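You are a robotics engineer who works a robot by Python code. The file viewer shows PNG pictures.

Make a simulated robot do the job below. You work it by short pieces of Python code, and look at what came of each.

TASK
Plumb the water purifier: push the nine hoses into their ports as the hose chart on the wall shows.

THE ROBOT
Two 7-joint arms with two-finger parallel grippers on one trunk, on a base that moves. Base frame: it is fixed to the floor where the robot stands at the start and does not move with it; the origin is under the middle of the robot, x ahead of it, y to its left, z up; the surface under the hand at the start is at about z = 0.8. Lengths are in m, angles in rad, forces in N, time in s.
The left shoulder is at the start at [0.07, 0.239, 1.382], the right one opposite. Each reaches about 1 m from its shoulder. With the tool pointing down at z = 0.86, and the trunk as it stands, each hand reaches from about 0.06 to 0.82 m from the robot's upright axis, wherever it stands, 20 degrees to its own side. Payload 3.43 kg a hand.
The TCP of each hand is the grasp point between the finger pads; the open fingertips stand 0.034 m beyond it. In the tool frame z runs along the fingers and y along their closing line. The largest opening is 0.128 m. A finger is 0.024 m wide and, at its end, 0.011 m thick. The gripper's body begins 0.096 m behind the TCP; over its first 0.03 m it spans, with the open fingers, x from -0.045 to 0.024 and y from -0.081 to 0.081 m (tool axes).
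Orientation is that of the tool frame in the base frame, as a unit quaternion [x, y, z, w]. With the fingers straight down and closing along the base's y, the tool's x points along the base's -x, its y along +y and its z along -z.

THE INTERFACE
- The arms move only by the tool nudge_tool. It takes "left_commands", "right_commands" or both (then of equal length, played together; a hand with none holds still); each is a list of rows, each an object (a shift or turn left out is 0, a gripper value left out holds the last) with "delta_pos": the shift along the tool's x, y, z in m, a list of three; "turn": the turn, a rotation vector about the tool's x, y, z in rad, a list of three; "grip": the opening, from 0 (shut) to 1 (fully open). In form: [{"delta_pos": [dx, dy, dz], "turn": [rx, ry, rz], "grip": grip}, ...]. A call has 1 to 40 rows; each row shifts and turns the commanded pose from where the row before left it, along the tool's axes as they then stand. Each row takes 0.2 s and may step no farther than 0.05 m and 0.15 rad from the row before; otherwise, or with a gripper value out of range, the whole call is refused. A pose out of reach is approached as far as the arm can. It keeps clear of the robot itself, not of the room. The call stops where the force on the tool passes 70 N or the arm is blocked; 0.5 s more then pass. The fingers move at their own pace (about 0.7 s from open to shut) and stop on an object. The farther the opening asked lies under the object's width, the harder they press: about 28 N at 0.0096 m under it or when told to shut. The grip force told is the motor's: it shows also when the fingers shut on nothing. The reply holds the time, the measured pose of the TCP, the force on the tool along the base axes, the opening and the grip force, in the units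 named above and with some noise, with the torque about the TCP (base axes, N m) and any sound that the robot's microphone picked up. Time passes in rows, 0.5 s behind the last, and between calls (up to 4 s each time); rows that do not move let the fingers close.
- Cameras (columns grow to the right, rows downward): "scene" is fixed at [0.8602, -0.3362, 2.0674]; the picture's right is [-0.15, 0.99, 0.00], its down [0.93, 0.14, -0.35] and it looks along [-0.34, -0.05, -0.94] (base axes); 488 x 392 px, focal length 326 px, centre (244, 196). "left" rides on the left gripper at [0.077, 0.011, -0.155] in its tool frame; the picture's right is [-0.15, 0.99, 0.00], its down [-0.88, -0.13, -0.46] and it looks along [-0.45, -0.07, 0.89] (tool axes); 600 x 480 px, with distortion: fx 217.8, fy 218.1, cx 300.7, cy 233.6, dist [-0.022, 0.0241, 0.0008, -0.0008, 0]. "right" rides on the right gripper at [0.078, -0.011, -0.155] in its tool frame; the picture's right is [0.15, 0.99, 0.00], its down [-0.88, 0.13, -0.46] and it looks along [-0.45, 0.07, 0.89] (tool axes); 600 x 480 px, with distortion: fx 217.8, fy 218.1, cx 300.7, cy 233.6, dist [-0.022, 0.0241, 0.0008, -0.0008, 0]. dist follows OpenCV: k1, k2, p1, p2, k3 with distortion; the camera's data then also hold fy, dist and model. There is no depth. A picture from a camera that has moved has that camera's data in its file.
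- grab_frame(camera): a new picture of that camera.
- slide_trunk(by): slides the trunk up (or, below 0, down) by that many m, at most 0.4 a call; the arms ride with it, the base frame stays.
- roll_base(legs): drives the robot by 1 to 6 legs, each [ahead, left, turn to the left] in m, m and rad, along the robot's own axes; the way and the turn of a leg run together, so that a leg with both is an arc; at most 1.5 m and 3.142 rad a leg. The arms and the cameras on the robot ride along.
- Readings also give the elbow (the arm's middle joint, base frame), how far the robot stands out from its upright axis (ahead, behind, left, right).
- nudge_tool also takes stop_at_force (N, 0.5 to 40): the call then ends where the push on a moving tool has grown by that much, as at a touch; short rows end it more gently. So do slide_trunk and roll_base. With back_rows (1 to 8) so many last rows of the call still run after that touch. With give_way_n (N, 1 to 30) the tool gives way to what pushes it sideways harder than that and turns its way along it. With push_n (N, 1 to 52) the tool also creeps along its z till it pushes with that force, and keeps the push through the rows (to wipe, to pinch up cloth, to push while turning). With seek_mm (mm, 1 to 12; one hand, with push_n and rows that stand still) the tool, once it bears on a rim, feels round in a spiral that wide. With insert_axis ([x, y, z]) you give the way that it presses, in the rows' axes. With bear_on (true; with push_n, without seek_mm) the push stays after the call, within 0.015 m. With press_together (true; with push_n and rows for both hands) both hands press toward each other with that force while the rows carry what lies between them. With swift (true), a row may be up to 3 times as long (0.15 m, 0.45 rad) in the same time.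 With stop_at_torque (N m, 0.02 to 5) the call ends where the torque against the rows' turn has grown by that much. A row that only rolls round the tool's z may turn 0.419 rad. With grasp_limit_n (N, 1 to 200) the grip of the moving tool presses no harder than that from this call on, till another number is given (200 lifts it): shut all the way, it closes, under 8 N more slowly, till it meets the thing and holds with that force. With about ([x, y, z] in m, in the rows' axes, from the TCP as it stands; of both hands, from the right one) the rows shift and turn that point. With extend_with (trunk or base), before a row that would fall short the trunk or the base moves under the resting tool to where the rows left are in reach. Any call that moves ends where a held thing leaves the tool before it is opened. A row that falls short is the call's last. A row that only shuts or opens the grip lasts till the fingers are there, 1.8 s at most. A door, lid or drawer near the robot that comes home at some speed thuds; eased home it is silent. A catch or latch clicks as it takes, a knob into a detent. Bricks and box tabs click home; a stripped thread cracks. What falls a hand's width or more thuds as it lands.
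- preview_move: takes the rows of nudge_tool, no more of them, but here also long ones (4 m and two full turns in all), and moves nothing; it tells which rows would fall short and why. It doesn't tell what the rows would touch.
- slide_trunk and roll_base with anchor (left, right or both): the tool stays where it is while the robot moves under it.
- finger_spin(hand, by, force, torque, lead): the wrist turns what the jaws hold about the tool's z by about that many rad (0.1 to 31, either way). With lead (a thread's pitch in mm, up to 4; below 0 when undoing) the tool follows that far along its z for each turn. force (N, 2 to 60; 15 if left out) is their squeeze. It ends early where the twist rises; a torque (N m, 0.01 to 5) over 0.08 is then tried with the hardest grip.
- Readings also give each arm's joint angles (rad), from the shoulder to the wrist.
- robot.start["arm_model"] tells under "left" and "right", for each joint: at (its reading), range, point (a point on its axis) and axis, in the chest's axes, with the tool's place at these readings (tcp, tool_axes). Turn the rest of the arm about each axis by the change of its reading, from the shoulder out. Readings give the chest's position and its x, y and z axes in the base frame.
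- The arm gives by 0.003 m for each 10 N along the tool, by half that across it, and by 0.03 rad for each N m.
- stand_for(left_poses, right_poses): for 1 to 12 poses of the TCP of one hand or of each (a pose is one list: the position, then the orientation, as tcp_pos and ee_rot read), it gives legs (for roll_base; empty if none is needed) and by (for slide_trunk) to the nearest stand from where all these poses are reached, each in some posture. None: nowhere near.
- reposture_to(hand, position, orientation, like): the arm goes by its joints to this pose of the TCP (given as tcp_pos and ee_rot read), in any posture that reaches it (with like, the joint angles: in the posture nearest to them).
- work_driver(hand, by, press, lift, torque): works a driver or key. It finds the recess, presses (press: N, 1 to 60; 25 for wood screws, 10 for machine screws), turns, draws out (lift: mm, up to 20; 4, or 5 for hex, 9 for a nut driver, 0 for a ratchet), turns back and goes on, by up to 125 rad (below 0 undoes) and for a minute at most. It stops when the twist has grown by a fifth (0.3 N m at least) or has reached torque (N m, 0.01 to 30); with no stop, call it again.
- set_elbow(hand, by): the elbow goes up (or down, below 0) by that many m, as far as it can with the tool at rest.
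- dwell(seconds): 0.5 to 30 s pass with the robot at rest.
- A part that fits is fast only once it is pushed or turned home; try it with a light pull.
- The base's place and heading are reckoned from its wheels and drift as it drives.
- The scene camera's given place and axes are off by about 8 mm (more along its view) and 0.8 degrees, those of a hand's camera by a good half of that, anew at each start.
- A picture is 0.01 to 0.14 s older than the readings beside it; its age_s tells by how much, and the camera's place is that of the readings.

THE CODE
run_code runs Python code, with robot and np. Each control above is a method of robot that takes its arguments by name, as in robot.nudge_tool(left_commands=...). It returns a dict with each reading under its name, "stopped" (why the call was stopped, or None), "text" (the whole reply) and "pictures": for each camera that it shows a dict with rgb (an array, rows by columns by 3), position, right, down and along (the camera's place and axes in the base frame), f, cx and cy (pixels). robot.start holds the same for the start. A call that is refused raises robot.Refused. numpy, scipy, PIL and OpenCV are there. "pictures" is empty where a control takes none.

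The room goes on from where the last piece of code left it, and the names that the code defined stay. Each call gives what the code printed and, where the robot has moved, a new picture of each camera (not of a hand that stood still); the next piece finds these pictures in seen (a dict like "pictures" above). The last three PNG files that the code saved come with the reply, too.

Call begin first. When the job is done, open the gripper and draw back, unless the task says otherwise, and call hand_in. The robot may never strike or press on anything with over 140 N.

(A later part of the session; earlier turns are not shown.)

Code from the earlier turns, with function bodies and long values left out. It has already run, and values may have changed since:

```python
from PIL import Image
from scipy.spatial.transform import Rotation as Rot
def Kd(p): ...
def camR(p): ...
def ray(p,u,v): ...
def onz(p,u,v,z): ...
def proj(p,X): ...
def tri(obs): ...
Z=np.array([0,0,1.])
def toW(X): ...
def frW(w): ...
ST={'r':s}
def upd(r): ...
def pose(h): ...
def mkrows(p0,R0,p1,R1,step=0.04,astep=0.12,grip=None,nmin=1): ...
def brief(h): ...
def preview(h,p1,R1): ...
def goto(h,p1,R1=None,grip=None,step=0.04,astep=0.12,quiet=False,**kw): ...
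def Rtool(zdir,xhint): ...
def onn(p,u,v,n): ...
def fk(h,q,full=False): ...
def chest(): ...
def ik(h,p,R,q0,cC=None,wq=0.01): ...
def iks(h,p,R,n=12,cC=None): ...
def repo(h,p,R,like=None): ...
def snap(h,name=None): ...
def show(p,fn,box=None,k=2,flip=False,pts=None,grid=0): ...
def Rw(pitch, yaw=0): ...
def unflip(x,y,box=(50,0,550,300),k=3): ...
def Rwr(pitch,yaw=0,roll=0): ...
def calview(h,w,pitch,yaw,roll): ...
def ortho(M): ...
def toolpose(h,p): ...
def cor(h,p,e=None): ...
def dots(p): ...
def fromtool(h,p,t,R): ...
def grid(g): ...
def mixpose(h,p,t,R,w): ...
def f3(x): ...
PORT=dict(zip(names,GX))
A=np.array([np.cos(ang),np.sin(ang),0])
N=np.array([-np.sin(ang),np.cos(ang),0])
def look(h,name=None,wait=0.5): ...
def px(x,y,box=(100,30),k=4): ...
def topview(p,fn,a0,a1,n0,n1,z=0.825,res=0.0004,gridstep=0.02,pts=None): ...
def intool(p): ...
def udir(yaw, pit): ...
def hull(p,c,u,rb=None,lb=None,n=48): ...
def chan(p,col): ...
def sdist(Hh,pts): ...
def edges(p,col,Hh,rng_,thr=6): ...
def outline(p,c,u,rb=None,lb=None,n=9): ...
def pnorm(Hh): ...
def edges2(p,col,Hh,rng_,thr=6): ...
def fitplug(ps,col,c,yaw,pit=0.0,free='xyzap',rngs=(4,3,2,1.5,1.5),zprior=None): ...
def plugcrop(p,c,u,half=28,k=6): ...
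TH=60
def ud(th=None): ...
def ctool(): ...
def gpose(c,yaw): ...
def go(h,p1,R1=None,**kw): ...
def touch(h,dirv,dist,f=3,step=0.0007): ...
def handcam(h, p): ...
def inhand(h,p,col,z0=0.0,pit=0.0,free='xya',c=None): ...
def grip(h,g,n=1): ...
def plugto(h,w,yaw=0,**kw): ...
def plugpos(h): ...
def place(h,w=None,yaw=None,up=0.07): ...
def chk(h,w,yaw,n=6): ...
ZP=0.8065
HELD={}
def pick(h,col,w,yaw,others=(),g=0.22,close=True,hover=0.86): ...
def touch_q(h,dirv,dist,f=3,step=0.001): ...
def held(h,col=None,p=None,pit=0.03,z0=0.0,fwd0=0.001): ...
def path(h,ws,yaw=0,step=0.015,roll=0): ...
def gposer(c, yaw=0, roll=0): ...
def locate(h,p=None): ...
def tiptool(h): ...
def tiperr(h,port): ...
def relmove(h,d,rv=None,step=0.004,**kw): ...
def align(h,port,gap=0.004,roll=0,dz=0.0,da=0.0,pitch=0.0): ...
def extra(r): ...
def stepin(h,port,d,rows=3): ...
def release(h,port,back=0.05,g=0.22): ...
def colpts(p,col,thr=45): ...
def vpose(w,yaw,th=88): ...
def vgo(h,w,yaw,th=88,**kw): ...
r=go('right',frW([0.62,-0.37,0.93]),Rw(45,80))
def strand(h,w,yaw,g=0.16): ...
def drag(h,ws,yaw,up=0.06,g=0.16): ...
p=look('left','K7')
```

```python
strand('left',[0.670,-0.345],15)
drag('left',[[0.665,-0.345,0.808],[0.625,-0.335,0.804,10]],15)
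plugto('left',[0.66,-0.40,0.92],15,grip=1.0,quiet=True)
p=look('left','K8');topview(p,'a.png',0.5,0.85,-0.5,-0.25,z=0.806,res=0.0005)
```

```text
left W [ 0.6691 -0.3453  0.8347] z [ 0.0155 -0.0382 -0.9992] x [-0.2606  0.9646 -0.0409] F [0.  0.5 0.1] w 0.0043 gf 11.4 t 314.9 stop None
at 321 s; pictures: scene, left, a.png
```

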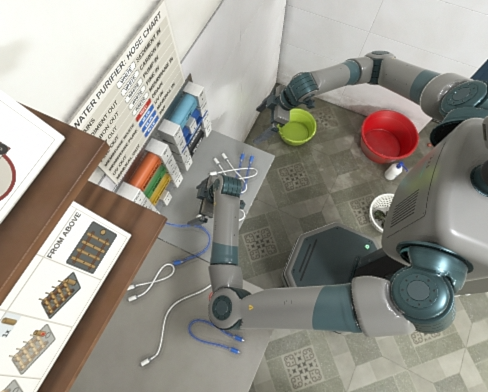

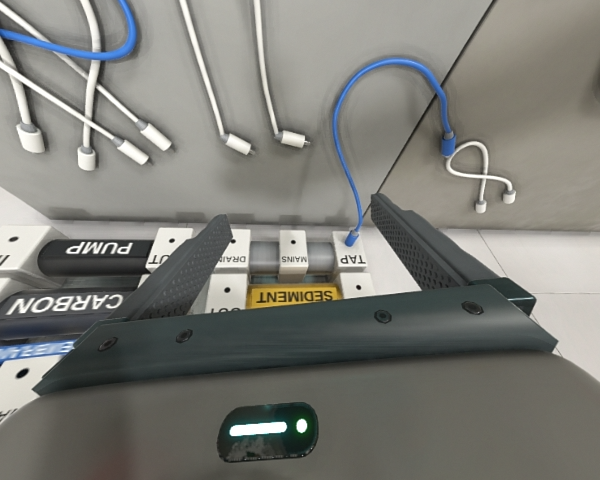

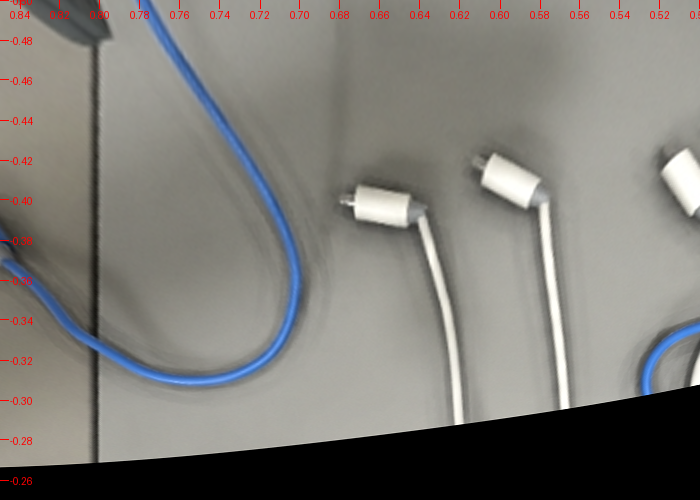

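```python
PIT=0.025
def pick(h,col,w,yaw,g=0.22,hover=0.855,gh=0.45,pit=None,z=None):
    pit=PIT if pit is None else pit;z=ZP if z is None else z
    r=plugto(h,[w[0],w[1],hover],yaw,grip=gh,quiet=True)
    if 'out of reach' in r['text'] or r['stopped']: return None
    p=look(h);c=frW([w[0],w[1],z]);ims=[]
    x,e,n=fitplug([p],col,c,np.radians(yaw),pit,free='xya',rngs=(4,3,2,1.5));w1=toW(x[:3]);yaw1=np.degrees(x[3])
    print('seen',w1,round(yaw1,1),e,n);ims.append(plugcrop(p,x[:3],udir(*x[3:5]),24,6))
    if e>0.4 or n<25 or np.linalg.norm(w1[:2]-w[:2])>0.006 or abs(yaw1-yaw)>15:
        Image.fromarray(np.hstack(ims)).save('pick.png');print('poor fit');return None
    w,yaw=w1,yaw1
    plugto(h,[w[0],w[1],0.83],yaw,grip=g,quiet=True,step=0.02)
    p=look(h);x,e,n=fitplug([p],col,x[:3],x[3],pit,free='xya',rngs=(3,2,1.5));w=toW(x[:3]);yaw=np.degrees(x[3])
    print('seen',w,round(yaw,1),e,n);ims.append(plugcrop(p,x[:3],udir(*x[3:5]),24,6))
    plugto(h,[w[0],w[1],0.813],yaw,quiet=True,step=0.01)
    for it in range(3):
        r=touch_q(h,-Z,0.013);zz=plugpos(h)[0][2];p=look(h,wait=0)
        q=handcam(h,p);x,e,n=fitplug([q],col,np.zeros(3),0.0,pit,free='xya',rngs=(4,2.5,1.5,1.2));d=toW(x[:3])
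        print('touch z %.4f left %.1f fwd %.1f yaw %.1f'%(zz,d[0]*1e3,-d[1]*1e3,np.degrees(x[3])),e,n,bool(r['stopped']))
        if (abs(d[0])<0.002 and -0.001<-d[1]<0.002 and abs(x[3])<0.1) or it==2: break
        t,R=pose(h);go(h,t+Z*0.003+R@Rw(TH,0).T@(x[:3]+N*0.0005),Rot.from_rotvec(Z*x[3]).as_matrix()@R,quiet=True,step=0.003)
    ims.append(plugcrop(q,x[:3],udir(*x[3:5]),24,6));ok=None
    if zz<0.8092:
        upd(robot.nudge_tool(**{h+'_commands':[{'grip':0.0}]*3}));t,R=pose(h);go(h,t+Z*0.015,step=0.008)
        p=look(h);q=handcam(h,p);x,e,n=fitplug([q],col,N*d[1],0.0,pit,free='xy',rngs=(2,1.5,1.2));d2=toW(x[:3])
        print('held left %.1f fwd %.1f'%(d2[0]*1e3,-d2[1]*1e3),e,n);ims.append(plugcrop(q,x[:3],udir(*x[3:5]),24,6))
        ok=0.011<ST['r'][h+'_width']<0.015
        if ok: HELD[h]=dict(col=col,fwd=-(d[1]+d2[1])/2,left=float(np.clip(d2[0],-0.001,0.001)),img=p)
    Image.fromarray(np.hstack(ims)).save('pick.png');return ok
def stepq(h,port,d,rows=2):
    t,R=pose(h);r=upd(robot.nudge_tool(**{h+'_commands':[{'delta_pos':(R.T@frW(d)).tolist()}]+[{}]*rows}))
    t,R,n,_=locate(h,look(h,wait=0));e=toW(t+R@tiptool(h)-PORT[port]);F=toW(r[h+'_wrist_force']);ex=extra(r)
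    LOG.append((round(e[1]*1e3,1),F.round(0).tolist(),ex) if ex else (round(e[1]*1e3,1),F.round(0).tolist()));return e,F,any('snap' in l for l in ex)
def pushin(h,port,letgo=True):
    global LOG;LOG=[];snapd=False
    r=touch_q(h,-N,0.016,f=6,step=0.0007);snapd=any('snap' in l for l in extra(r));e,_,n=tiperr(h,port);F=toW(r[h+'_wrist_force']);print('  first touch',(e*1e3).round(1),F.round(1),extra(r)[1:])
    for i in range(22):
        lat=np.where(np.abs(F)>3,np.clip(F,-6,6)*0.00008,0)
        e,F,s_=stepq(h,port,[lat[0],-0.0015,lat[2]]);snapd|=s_
        if (snapd and F[1]>14) or F[1]>22 or np.hypot(F[0],F[2])>12 or (F[1]>10 and e[1]>-0.001): break
    print('  push',LOG);LOG=[];deep=e[1]
    if not snapd:
        print('NO SNAP');relmove(h,[0,max(F[1]-2,0)*0.0004,0]);return False
    for i in range(14):
        e,F,s_=stepq(h,port,[0,0.003 if F[1]>7 else 0.0012,0])
        if F[1]<-2.5 or e[1]>deep+0.002: break
    okp=F[1]<-2.5 and e[1]<deep+0.0012;print('  pull',LOG[-2:],okp);LOG=[]
    for i in range(8):
        e,F,s_=stepq(h,port,[0,-0.002,0])
        if F[1]>4: break
    print('  again',LOG)
    if okp and letgo: release(h,port)
    return okp
def front(port,gap=0.03): w=toW(PORT[port]);return [w[0],w[1]+gap+0.0225,w[2]]
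plugto('left',[0.66,-0.39,0.89],60,grip=0.45,quiet=True)
pick('left','w',np.array([0.659,-0.397]),83)
```

```text
seen [ 0.6588 -0.3962  0.8065] 79.5 0.11 52
seen [ 0.6585 -0.3963  0.8065] 79.8 0.12 51
touch z 0.8054 left 0.7 fwd 1.5 yaw 0.2 0.11 48 True
left W [ 0.6415 -0.3955  0.8495] z [ 0.4881 -0.0979 -0.8673] x [-0.8535  0.1543 -0.4977] F [ 0.1 -0.3 -0.9] w 0.0126 gf 28.2 t 331.9 stop None
held left -1.0 fwd 2.3 0.24 33
at 332 s; pictures: scene, left, pick.png
```

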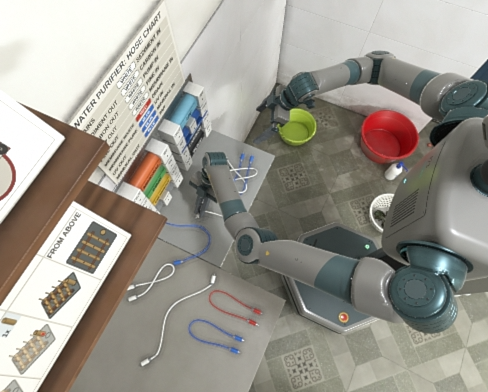

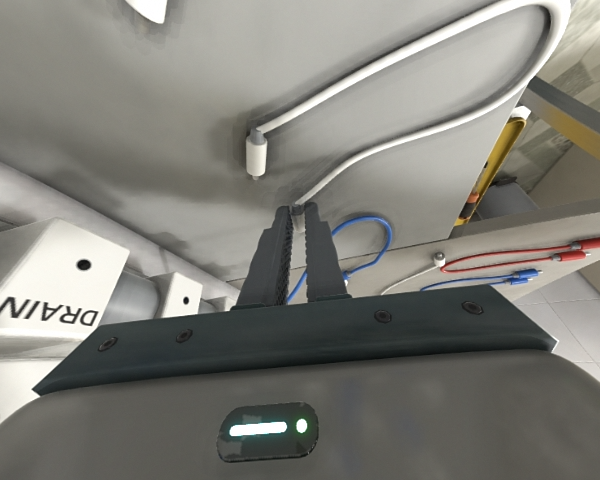

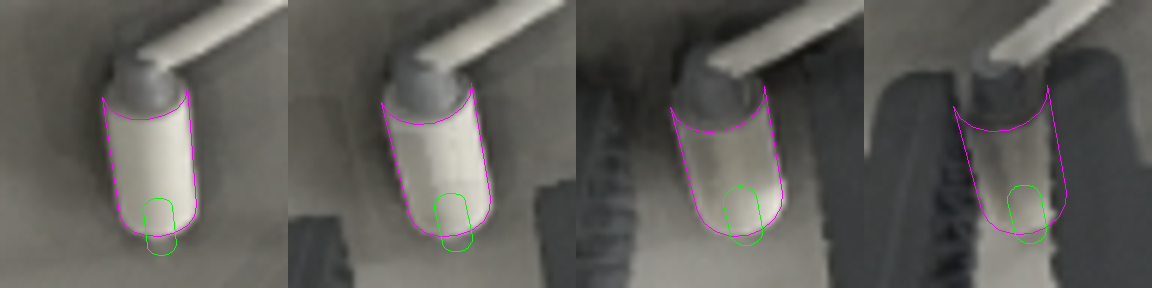

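```python
HELD['left']['left']=-0.0004
path('left',[[0.66,-0.39,0.90,50],[0.72,-0.41,0.945,0],front('SED_IN')],step=0.02)
x,i1=held('left');Image.fromarray(i1).save('a.png')
align('left','SED_IN');print(pushin('left','SED_IN'))
```

```text
left W [ 0.7538 -0.4447  0.9777] z [ 0.002  -0.4975 -0.8675] x [-0.0018  0.8675 -0.4975] F [-0.4  0.7 -0.1] w 0.0126 gf 27.8 t 337.4 stop None
held left -0.9 fwd -1.6 0.28 18
  tip err [ 0.  29.6  1.7] rot [-0.2  0.2 -0.1] dots 6
  tip err [ 0.5  3.5 -0.8] rot [-0.1  0.1 -0.1] dots 5
  tip err [-0.2  4.5  0.8] rot [ 0.4 -0.2  0.3] dots 6
  tip err [ 0.7  3.6 -0.8] rot [-0.3  0.2 -0.1] dots 5
  first touch [-0.1 -4.5  0.3] [-0.  -0.3 -1.1] []
  push [(np.float64(-4.3), [-1.0, 4.0, 0.0]), (np.float64(-4.5), [-1.0, 7.0, 1.0]), (np.float64(-5.3), [-1.0, 9.0, 2.0]), (np.float64(-6.0), [-2.0, 12.0, 2.0]), (np.float64(-8.9), [1.0, 9.0, 2.0], ['heard: snap']), (np.float64(-9.3), [0.0, 9.0, 1.0]), (np.float64(-9.9), [-1.0, 11.0, 0.0]), (np.float64(-10.2), [-0.0, 17.0, 1.0])]
  pull [(np.float64(-10.1), [-1.0, 0.0, -2.0]), (np.float64(-10.1), [-1.0, -3.0, -3.0])] True
  again [(np.float64(-10.1), [-1.0, -0.0, -2.0]), (np.float64(-10.5), [-0.0, 4.0, -1.0])]
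True
at 360 s; pictures: scene, left, a.png
```

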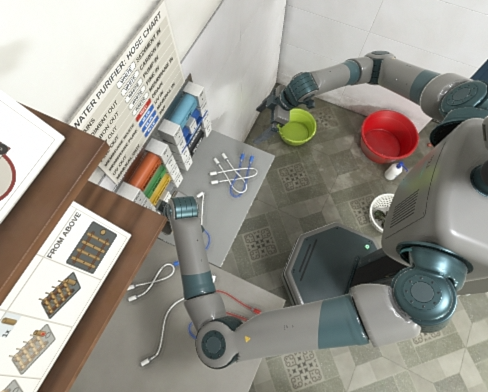

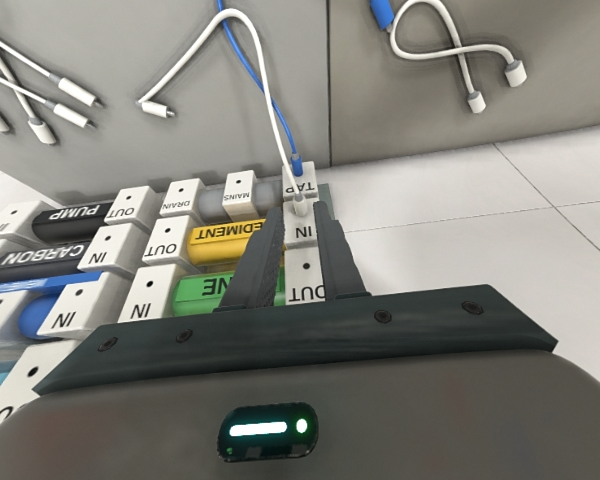

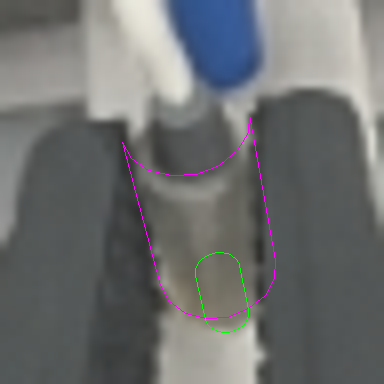

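```python
def align(h,port,gap=0.004,roll=0,dz=0.0,da=0.0,pitch=0.0):
    Rt=Rot.from_rotvec(A*np.radians(-pitch)).as_matrix()@gposer(np.zeros(3),0,roll)[1];out=[]
    for it in range(5):
        e,R,n=tiperr(h,port);rv=Rot.from_matrix(Rt@R.T).as_rotvec();out.append(((e*1e3).round(1).tolist(),n))
        d=np.array([da,gap,dz])-e
        if (it and np.abs(d[[0,2]]).max()<0.0006 and abs(d[1])<0.0015) or it==4: break
        if it and np.linalg.norm(rv)<0.012: rv=rv*0
        relmove(h,(d-toW(np.cross(rv,R@tiptool(h))))*(1 if np.linalg.norm(d)>0.003 else 0.6),rv,step=0.008)
    print('  align',out);return e
plugto('left',[0.62,-0.41,0.93],15,grip=0.8,quiet=True)
p=look('left','K9');topview(p,'a.png',0.48,0.85,-0.5,-0.25,z=0.806,res=0.0005)
```

```text
at 362 s; pictures: scene, left, a.png
```

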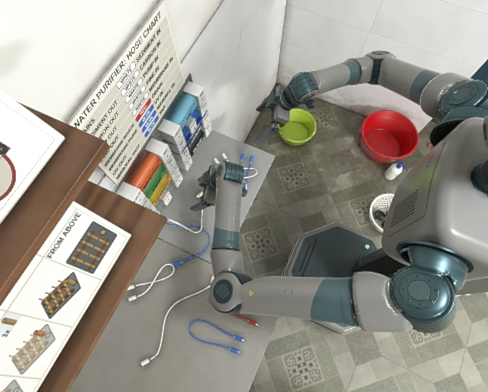

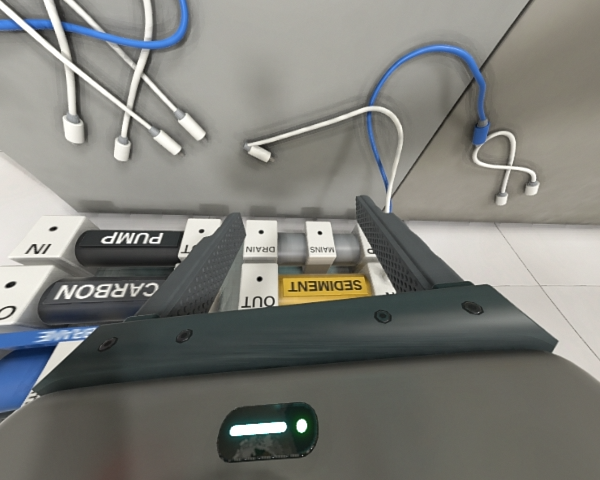

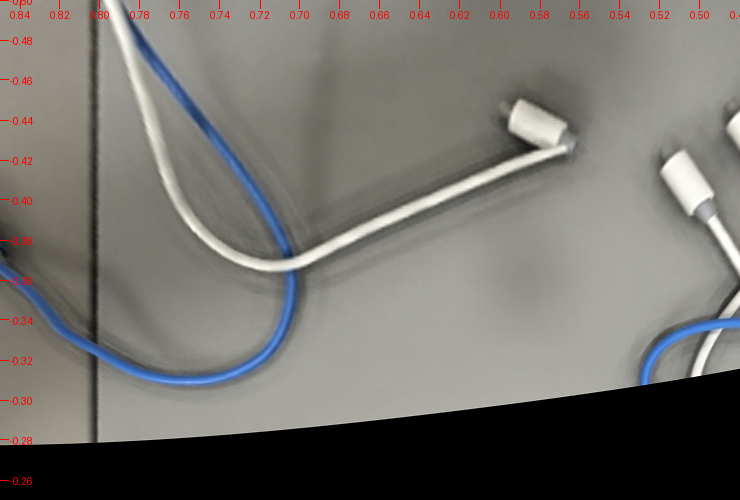

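```python
def relay(h,w,yaw,G,yaw2):
    strand(h,w,yaw);D=toW(udir(np.radians(yaw2),0))[:2];G=np.array(G)
    vgo(h,[w[0],w[1],0.905],yaw,step=0.012,quiet=True)
    vgo(h,[*(G+0.07*D),0.905],yaw2,step=0.01,astep=0.06,quiet=True);upd(robot.dwell(seconds=1.0))
    drag(h,[[*(G+s_*D),z] for s_,z in((0.066,0.885),(0.045,0.865),(0.022,0.84),(0,0.805))],yaw2)
vgo('left',[0.63,-0.39,0.90],-30,grip=0.16,quiet=True)
relay('left',[0.62,-0.405],-66,[0.64,-0.36],-70)
plugto('left',[0.59,-0.40,0.92],-30,grip=0.8,quiet=True)
p=look('left','K9');topview(p,'a.png',0.45,0.8,-0.5,-0.25,z=0.806,res=0.0005)
```

```text
left W [ 0.6191 -0.4058  0.8349] z [-0.0316 -0.0183 -0.9993] x [ 0.9135  0.4053 -0.0363] F [ 0.4 -0.9  0.1] w 0.0044 gf 10.9 t 371.7 stop None
at 387 s; pictures: scene, left, a.png
```

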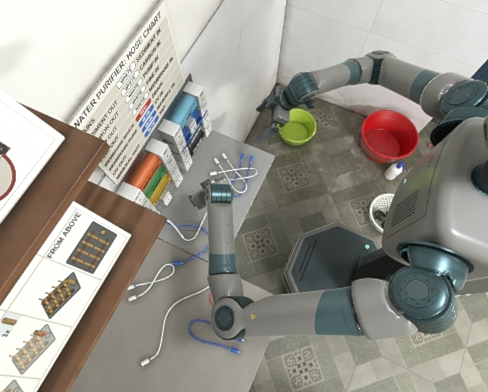

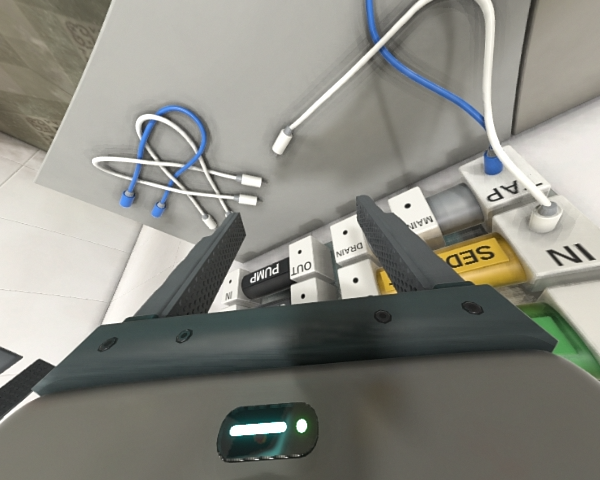

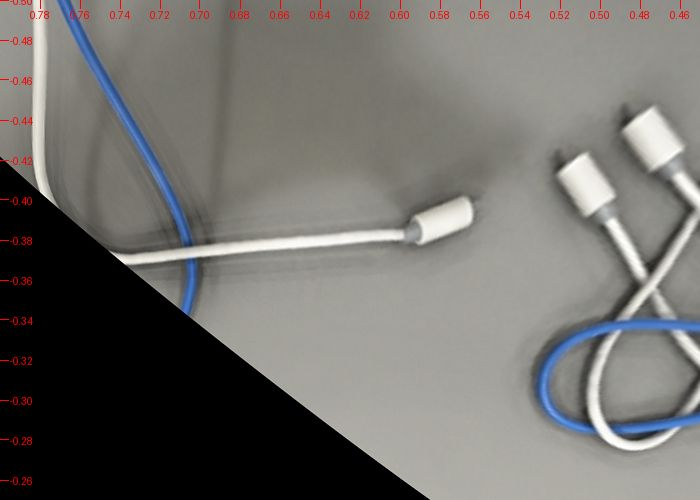

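```python
LEFTOFF={'left':-0.0004,'right':0.0}
if pick('left','w',np.array([0.579,-0.390]),-64):
    HELD['left']['left']=LEFTOFF['left']
    path('left',[[0.60,-0.39,0.87,-40],[0.66,-0.42,0.877,0],front('MAINS')],step=0.02)
    align('left','MAINS');print(pushin('left','MAINS'))
```

```text
seen [ 0.5824 -0.3919  0.8065] -68.6 0.12 51
seen [ 0.5836 -0.3919  0.8065] -68.0 0.23 51
touch z 0.8062 left 0.9 fwd 1.6 yaw 0.1 0.2 38 True
left W [ 0.599  -0.3855  0.8502] z [-0.4593 -0.185  -0.8688] x [ 0.8054  0.3258 -0.4952] F [ 0.6  0.2 -0.6] w 0.0124 gf 28.2 t 398.7 stop None
held left -0.8 fwd 3.2 0.15 34
left W [ 0.6698 -0.4443  0.9046] z [-0.0052 -0.5021 -0.8648] x [ 0.0008  0.8648 -0.5021] F [-0.9  0.2 -0.4] w 0.0124 gf 28.3 t 403.7 stop None
  align [([-0.2, 28.3, -0.3], 3), ([-0.7, 3.7, -0.3], 2), ([0.5, 4.7, -0.2], 2)]
  first touch [ 0.3 -3.5  0. ] [-0.4  2.2  0.4] []
  push [(np.float64(-3.6), [-2.0, 4.0, -1.0]), (np.float64(-3.7), [-1.0, 7.0, -1.0]), (np.float64(-4.5), [-1.0, 8.0, -0.0]), (np.float64(-5.3), [0.0, 11.0, 0.0]), (np.float64(-8.1), [-1.0, 9.0, 2.0], ['heard: snap']), (np.float64(-9.4), [-1.0, 11.0, 2.0]), (np.float64(-9.5), [-1.0, 13.0, 3.0]), (np.float64(-9.6), [-1.0, 15.0, 3.0])]
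  pull [(np.float64(-9.2), [-0.0, -1.0, -2.0]), (np.float64(-9.6), [-1.0, -4.0, -4.0])] True
  again [(np.float64(-9.6), [-0.0, -1.0, -1.0]), (np.float64(-9.6), [-1.0, 4.0, -1.0]), (np.float64(-9.5), [-1.0, 9.0, 1.0])]
True
at 425 s; pictures: scene, left, pick.png
```

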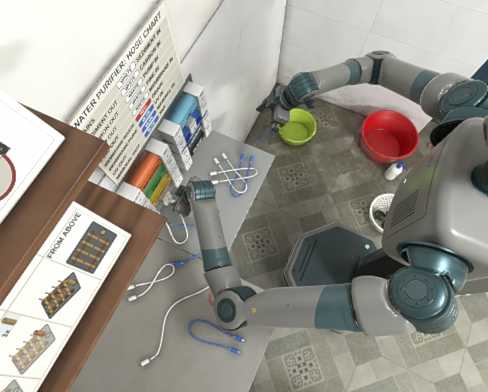

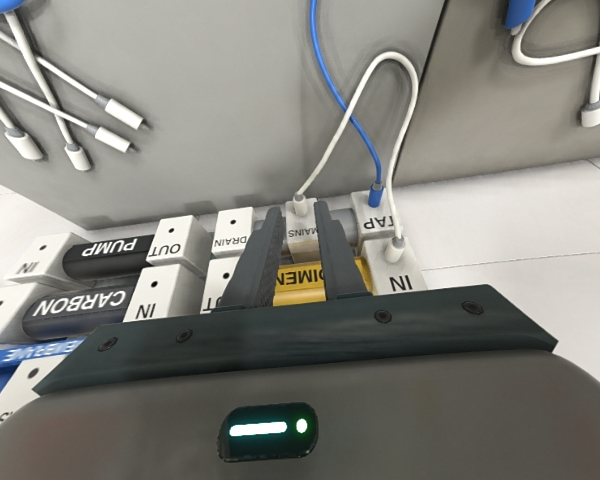

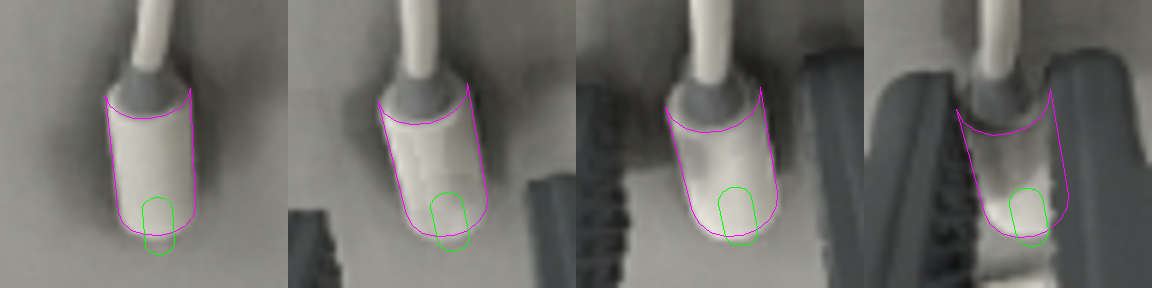

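```python
plugto('left',[0.66,-0.38,1.0],-20,grip=1.0,quiet=True)
go('left',frW([0.70,-0.33,1.02]),Rw(55,-80),quiet=True)
plugto('right',[0.45,-0.41,0.92],20,grip=0.9,quiet=True)
p=look('right','Q1');topview(p,'a.png',0.29,0.6,-0.5,-0.22,z=0.806,res=0.0004);print(ST['r']['right_joint angles'])
```

```text
[0.749, 0.368, -0.949, 1.662, 0.52, -1.375, 0.6]
at 431 s; pictures: scene, right, left, a.png
```

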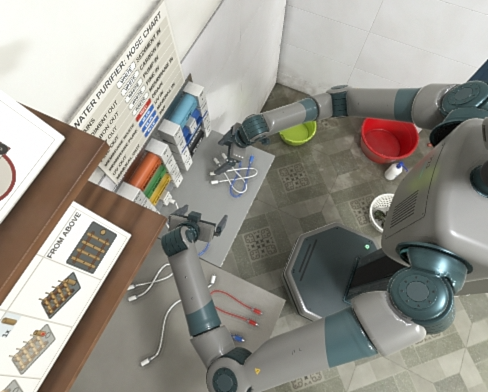

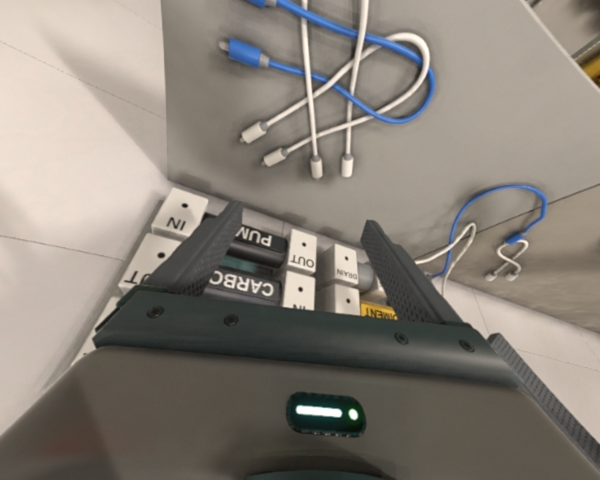

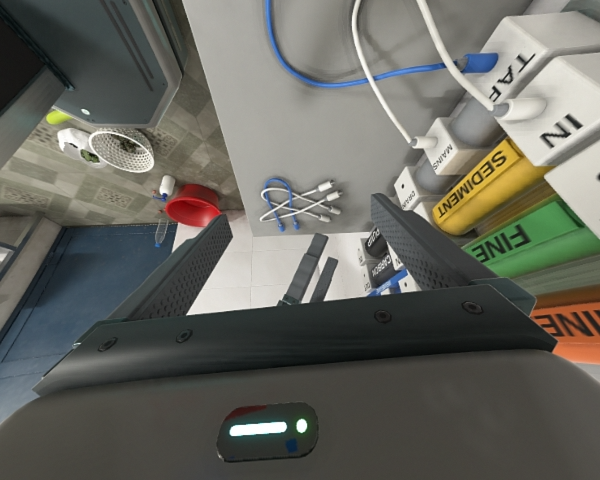

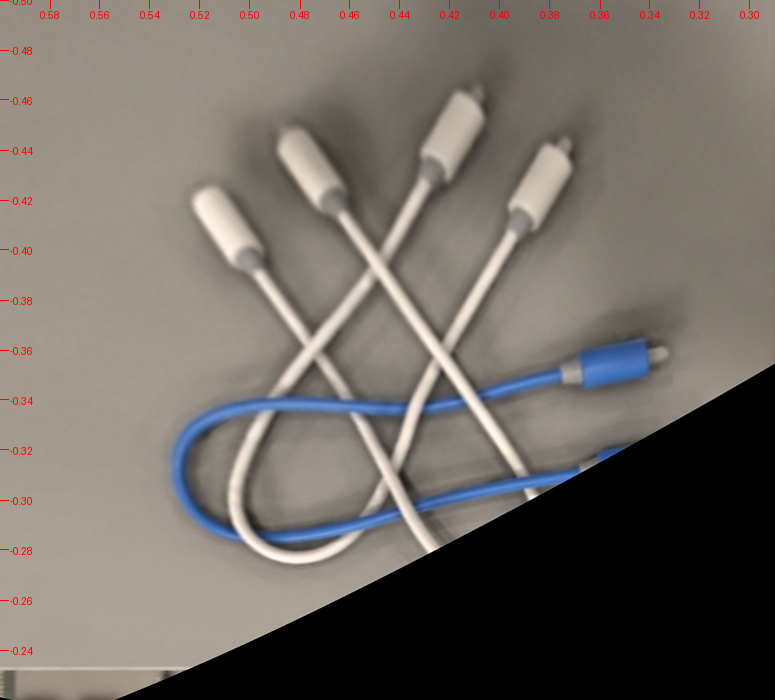

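```python
if pick('right','w',np.array([0.476,-0.434]),34):
    print(HELD['right']['left'])
    path('right',[[0.47,-0.42,0.90,25],[0.46,-0.41,0.98,10]],step=0.01)
    p=look('left');show(p,'a.png',(230,140,370,260),7,True)
```

```text
seen [ 0.4728 -0.4308  0.8065] 35.2 0.18 49
seen [ 0.4726 -0.4299  0.8065] 34.4 0.16 45
touch z 0.8069 left -1.0 fwd -0.0 yaw 0.8 0.12 46 True
right W [ 0.4636 -0.4174  0.8501] z [ 0.2865 -0.4133 -0.8644] x [-0.4902  0.7119 -0.5029] F [0.  0.3 0.4] w 0.0126 gf 28.2 t 439.1 stop None
held left 0.3 fwd 1.3 0.04 38
0.00030588397217989985
right W [ 0.4568 -0.3904  1.0098] z [ 0.0872 -0.492  -0.8662] x [-0.1489  0.8533 -0.4997] F [-0.2 -0.3 -0.2] w 0.0126 gf 28.2 t 444.1 stop None
at 445 s; pictures: scene, right, pick.png, a.png
```

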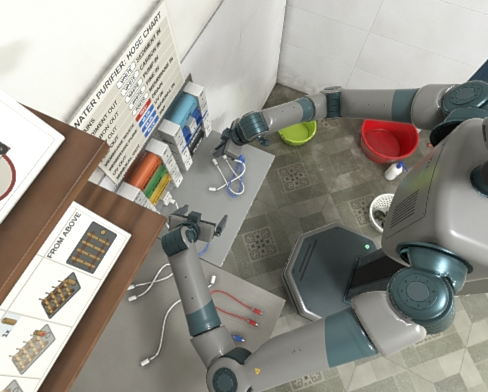

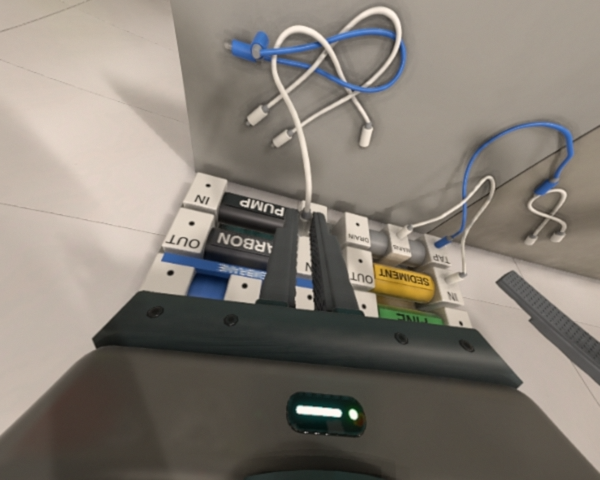

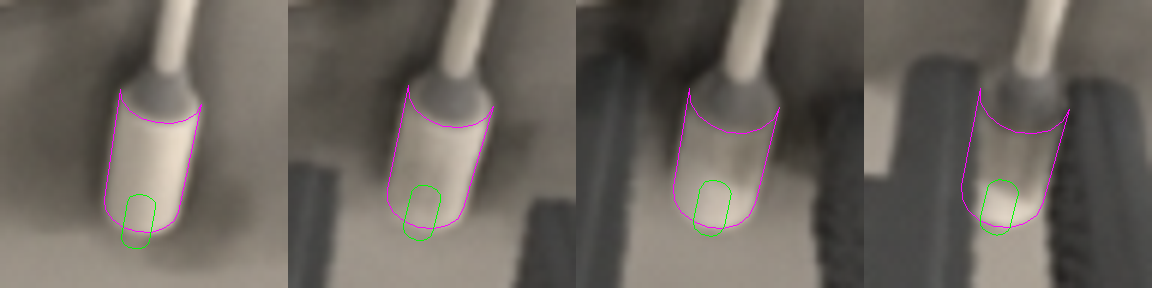

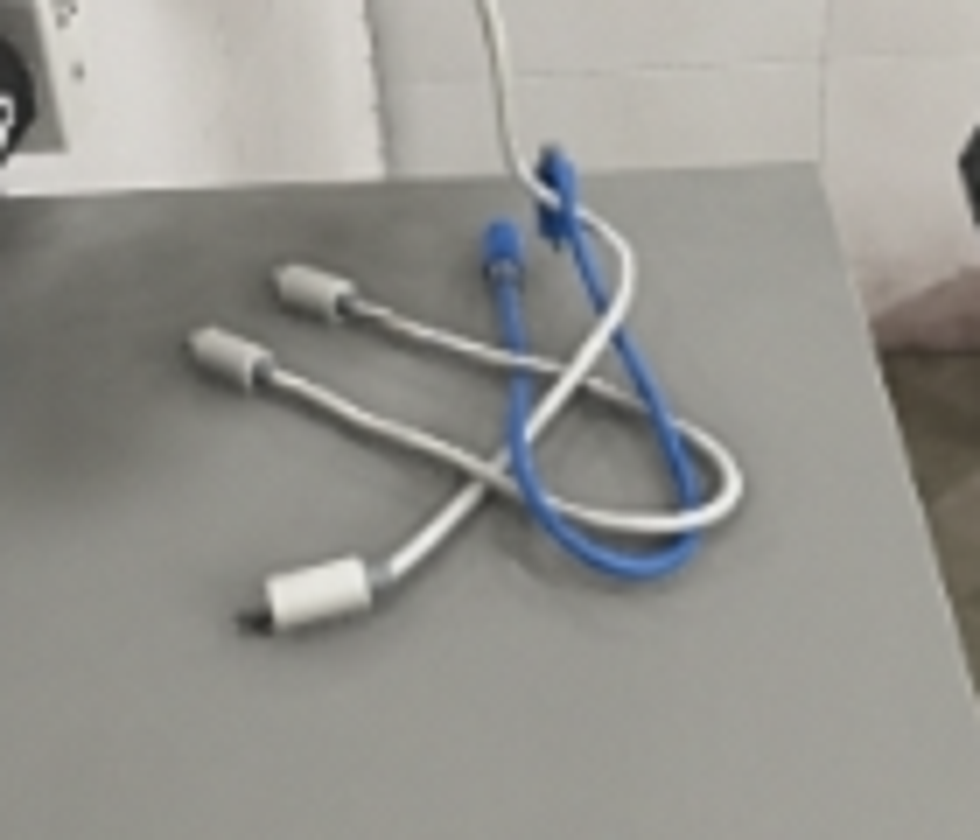

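```python
path('right',[[0.44,-0.41,1.05,0]],step=0.008)
p=look('left');i1=show(p,'a.png',(230,150,370,290),5,True)
path('right',[[0.44,-0.41,1.11,0]],step=0.008)
p=look('left');i2=show(p,'a.png',(230,150,370,290),5,True)
Image.fromarray(np.hstack([np.array(i1),np.array(i2)])).save('a.png')
```

```text
right W [ 0.4392 -0.3938  1.079 ] z [ 0.0016 -0.4989 -0.8666] x [-0.0048  0.8666 -0.4989] F [-0.7  1.2 -0.6] w 0.0126 gf 27.8 t 449.0 stop None
right W [ 0.4375 -0.3926  1.1386] z [ 0.0006 -0.5063 -0.8624] x [ 0.004   0.8624 -0.5063] F [ 0.4 -1.1 -1. ] w 0.0126 gf 28.5 t 452.1 stop None
at 453 s; pictures: scene, right, a.png
```

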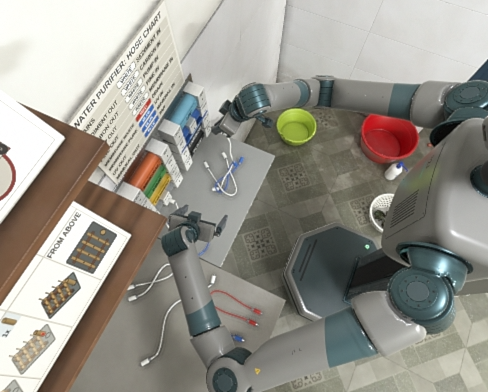

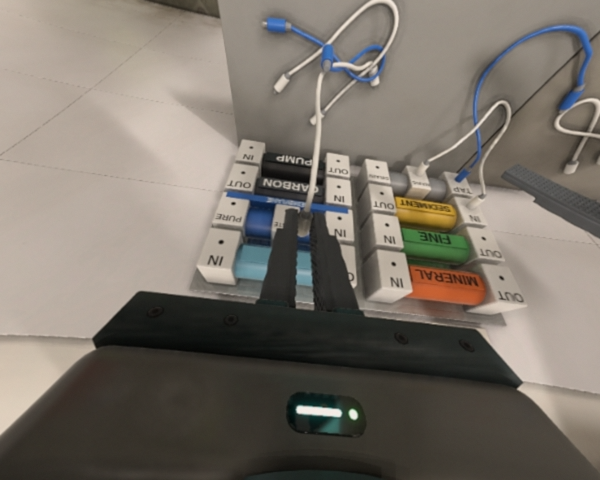

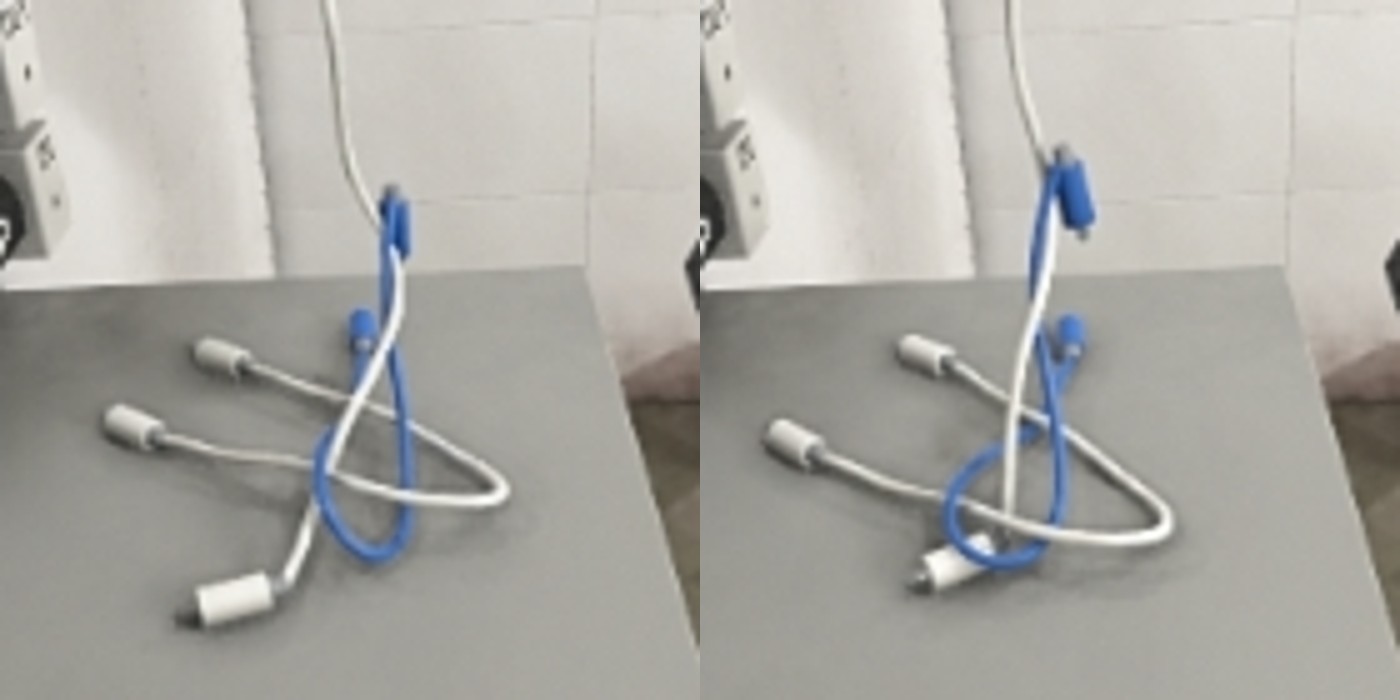

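```python
path('right',[[0.45,-0.41,1.16,0]],step=0.006)
p=look('left');i1=show(p,'a.png',(230,150,370,290),5,True)
path('right',[[0.45,-0.41,1.21,0]],step=0.006)
p=look('left');i2=show(p,'a.png',(230,150,370,290),5,True)
Image.fromarray(np.hstack([np.array(i1),np.array(i2)])).save('a.png')
```

```text
right W [ 0.4508 -0.3938  1.1903] z [ 0.0078 -0.4965 -0.868 ] x [-0.002   0.868  -0.4965] F [ 0.1 -0.2 -0.4] w 0.0126 gf 28.0 t 455.3 stop None
right W [ 0.4506 -0.3924  1.2384] z [ 0.0002 -0.4961 -0.8682] x [-0.0011  0.8682 -0.4961] F [-0.3 -0.2  0. ] w 0.0126 gf 28.3 t 458.1 stop None
at 459 s; pictures: scene, right, a.png
```

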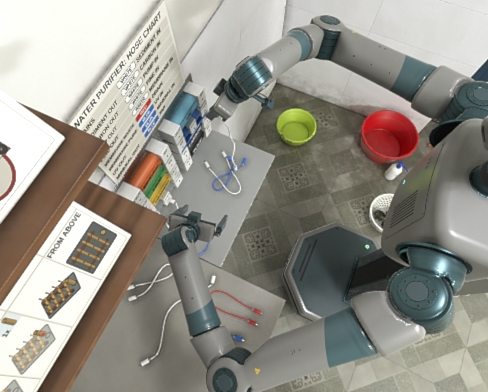

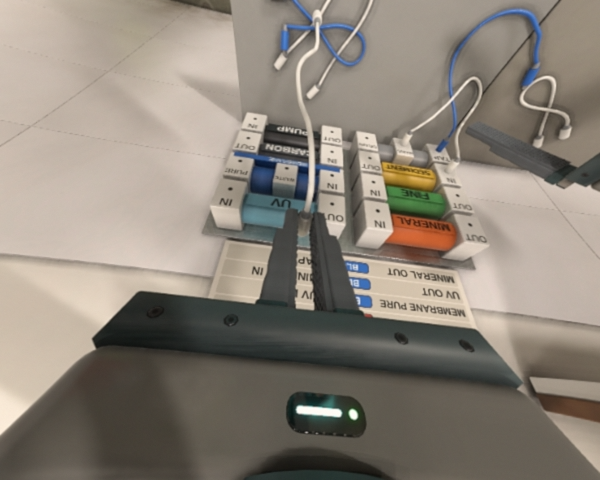

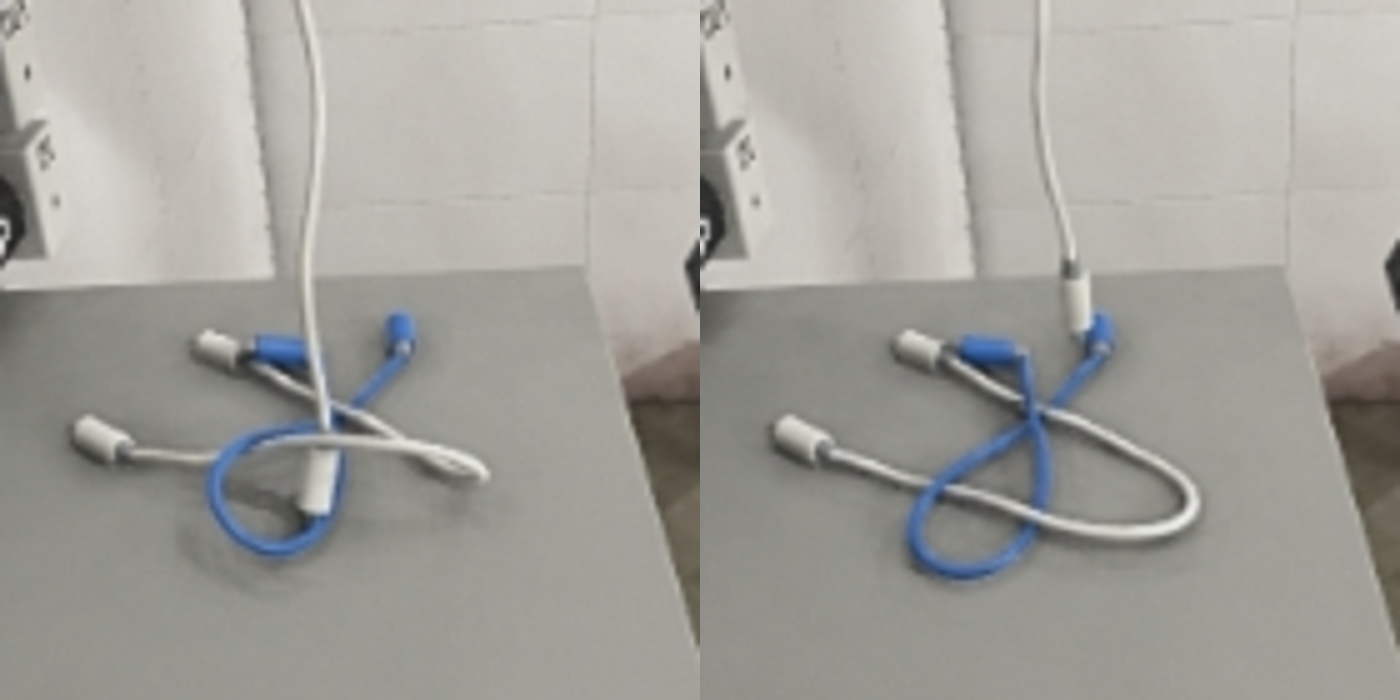

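```python
pl=look('left',wait=0);pr=look('right',wait=0)
X_,e=tri([(pr,317,17),(pl,*unflip(1076-700,300,(230,150,370,290),5))]);w0,_=plugpos('right');off=toW(X_)-w0;print(toW(X_),e,off)
go('left',frW([0.88,-0.25,1.02]),Rw(58,-50),quiet=True)
def lay(h,tip,dirv,off,yaw=0,run=0.07):
    # tip: where the hanging plug shall touch; dirv: the way it shall point
    D=toW(udir(np.radians(dirv),0))[:2];hx=np.array(tip)-off[:2];z0=0.80-off[2]+0.023
    path(h,[[*hx,z0+0.03,yaw]],step=0.012);upd(robot.dwell(seconds=2.0))
    path(h,[[*hx,z0+0.004,yaw],[*(hx-D*0.03),z0-0.012,yaw],[*(hx-D*run),z0-0.045,yaw]],step=0.006)
lay('right',[0.61,-0.405],0,off)
path('right',[[0.52,-0.35,1.08],[0.40,-0.36,1.0]],step=0.01)
plugto('left',[0.65,-0.38,0.92],-15,grip=0.8,quiet=True)
p=look('left','Q2');topview(p,'a.png',0.3,0.75,-0.5,-0.23,z=0.806,res=0.0005)
```

```text
[ 0.4378 -0.3422  0.8668] [0.0004, 0.0004] [-0.0129  0.0671 -0.3422]
right W [ 0.6239 -0.4573  1.2252] z [ 0.0009 -0.5014 -0.8652] x [-0.0005  0.8652 -0.5014] F [-0.6 -0.2 -0.4] w 0.0126 gf 27.7 t 466.4 stop None
right W [ 0.622  -0.3847  1.1481] z [-0.0042 -0.5037 -0.8639] x [-0.0076  0.8639 -0.5037] F [ 0.1 -0.4 -1.5] w 0.0126 gf 27.7 t 472.8 stop None
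right W [ 0.401  -0.3405  1.0303] z [-0.0025 -0.5005 -0.8657] x [ 0.0061  0.8657 -0.5005] F [-0.  -0.3 -1.1] w 0.0126 gf 28.0 t 478.8 stop None
at 482 s; pictures: scene, right, left, a.png
```

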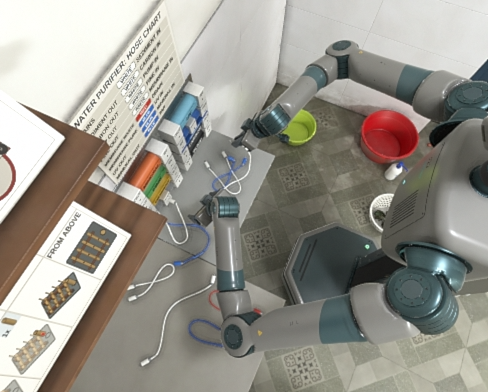

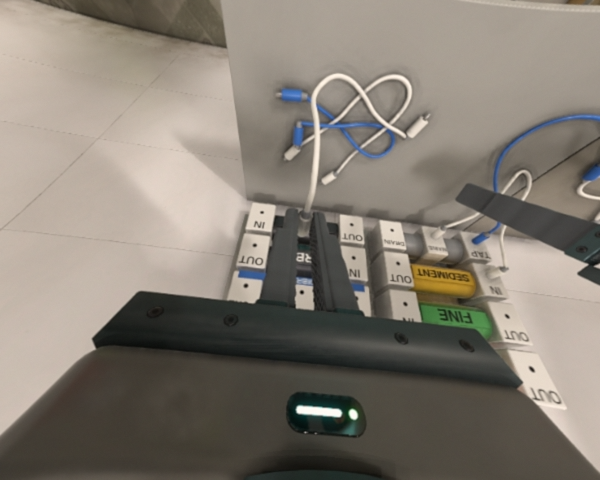

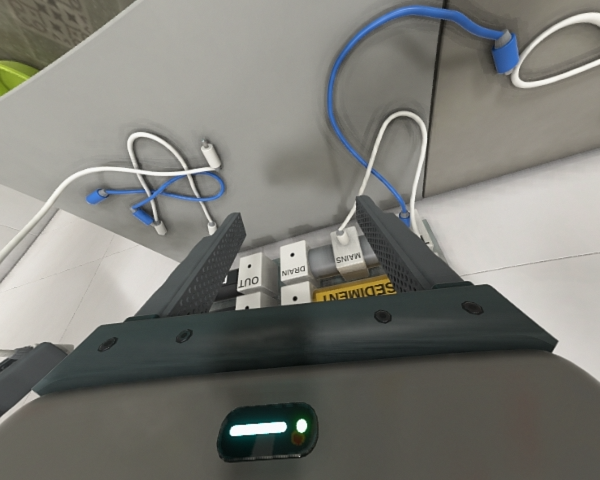

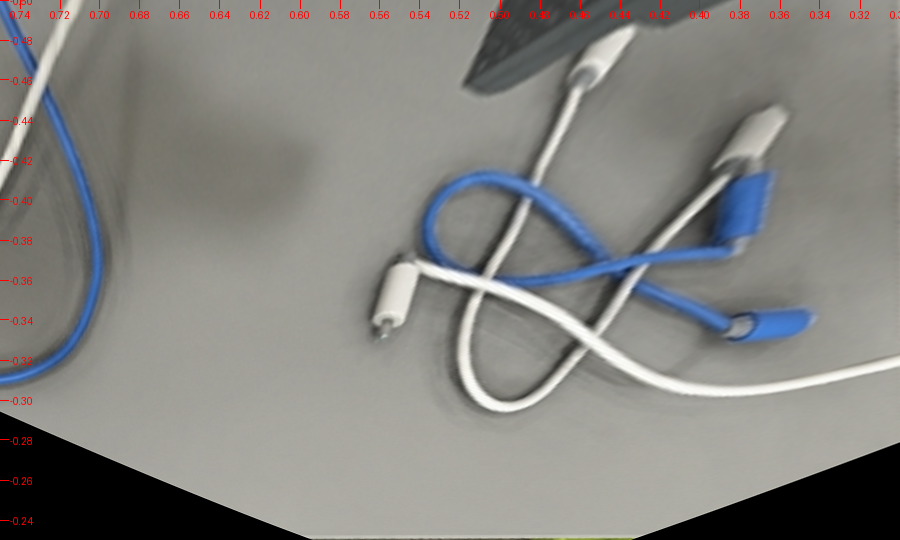

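```python
plugto('left',[0.85,-0.27,0.98],-5,grip=0.45,quiet=True)
path('right',[[0.50,-0.39,1.12],[0.56,-0.41,1.25]],step=0.012)
def Rair(psi,roll=180):
    return Rw(30,psi)@Rot.from_rotvec([0,0,np.radians(roll)]).as_matrix()
def chain(h,poses,step=0.04,astep=0.12):
    p0,R0=pose(h);rows=[]
    for p1,R1 in poses: rows+=mkrows(p0,R0,p1,R1,step,astep);p0,R0=p1,R1
    return rows
def run(h,rows,dry=False):
    if dry: return robot.preview_move(**{h+'_commands':rows[:40]})['text']
    for i in range(0,len(rows),40):
        r=upd(robot.nudge_tool(**{h+'_commands':rows[i:i+40]}))
        if extra(r): print('  !',extra(r))
        if r['stopped'] or 'out of reach' in r['text']: brief(h);return False
    return True
pp=frW([0.80,-0.28,0.97])
rows=chain('left',[(pp,Rair(0,0)),(pp,Rair(0,90)),(pp,Rair(0,179.9)),(frW([0.55,-0.32,0.92]),Rair(0))],0.049,0.149);print(len(rows),run('left',rows,True))
print(ST['r']['left_joint angles'])
```

```text
right W [ 0.5605 -0.3937  1.2801] z [ 0.0006 -0.4973 -0.8676] x [ 0.0036  0.8676 -0.4973] F [ 0.3  0.4 -0.5] w 0.0126 gf 28.1 t 490.4 stop None
32 every row is in reach
[0.653, 1.1, -0.998, 2.178, 0.689, -1.222, 0.942]
at 490 s; pictures: scene, right, left
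```

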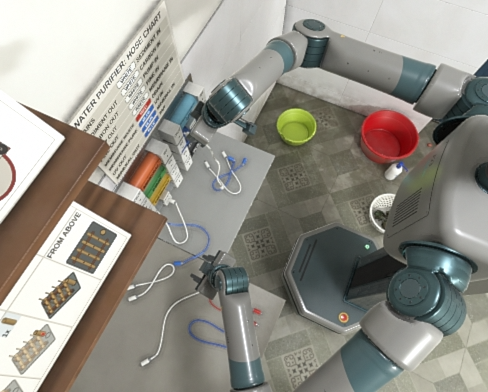

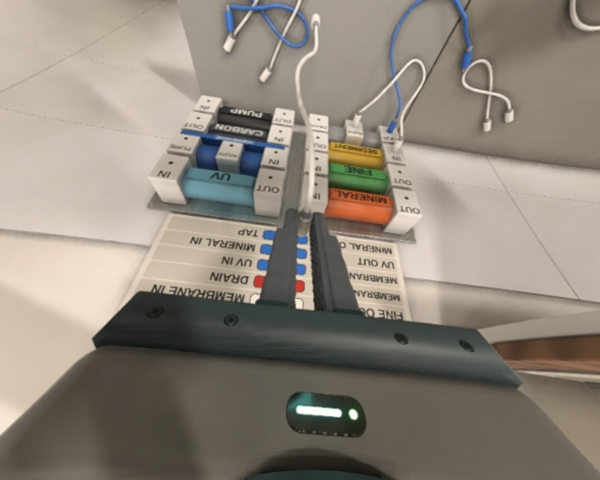

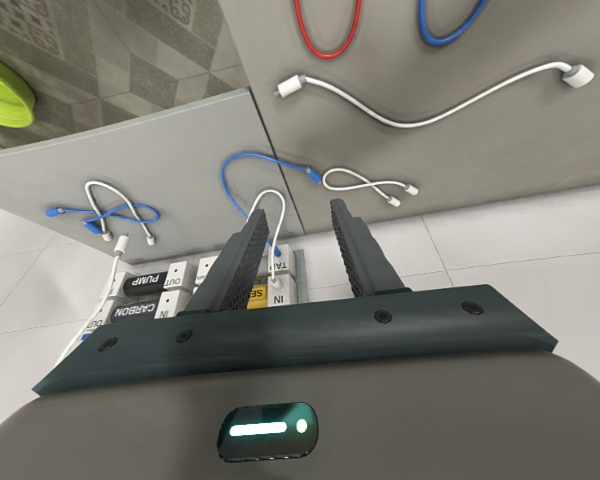

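```python
run('left',chain('left',[(pp,Rair(0,0)),(pp,Rair(0,90)),(pp,Rair(0,179.9))],0.049,0.149))
def lookp(h,wait=0.5):
    p=look(h,wait=wait);t,R,n,x=locate(h,p);t0,R0=p['tool'];dR=Rot.from_rotvec(x[:3]).as_matrix();q=dict(p)
    q['position']=t+dR@(p['position']-t0);q['right'],q['down'],q['along']=(dR@camR(p)).T;q['tool']=(t,R);q['nd']=n;return q
def airpose(w,psi=0): R=Rair(psi);return frW(w)-R@ctool(),R
cg=plugpos('right')[0]+off;print(cg);V=[]
for d in ([0.14,0.03,0.0],[0.07,0.05,0.0],[0,0.06,0.0]):
    r=go('left',*airpose(cg+d),quiet=True);V.append(lookp('left'))
print(r['left_joint angles'],toW(r['left_elbow']),[v['nd'] for v in V])
Image.fromarray(np.hstack([plugcrop(v,frW(cg),-Z,30,6) for v in V])).save('a.png')
```

```text
[ 0.5477 -0.3432  0.9088]
[0.904, 0.363, -1.845, 1.983, -0.241, -1.662, -1.342] [ 0.876  -0.0829  1.1217] [5, 7, 5]
at 503 s; pictures: scene, left, a.png
```

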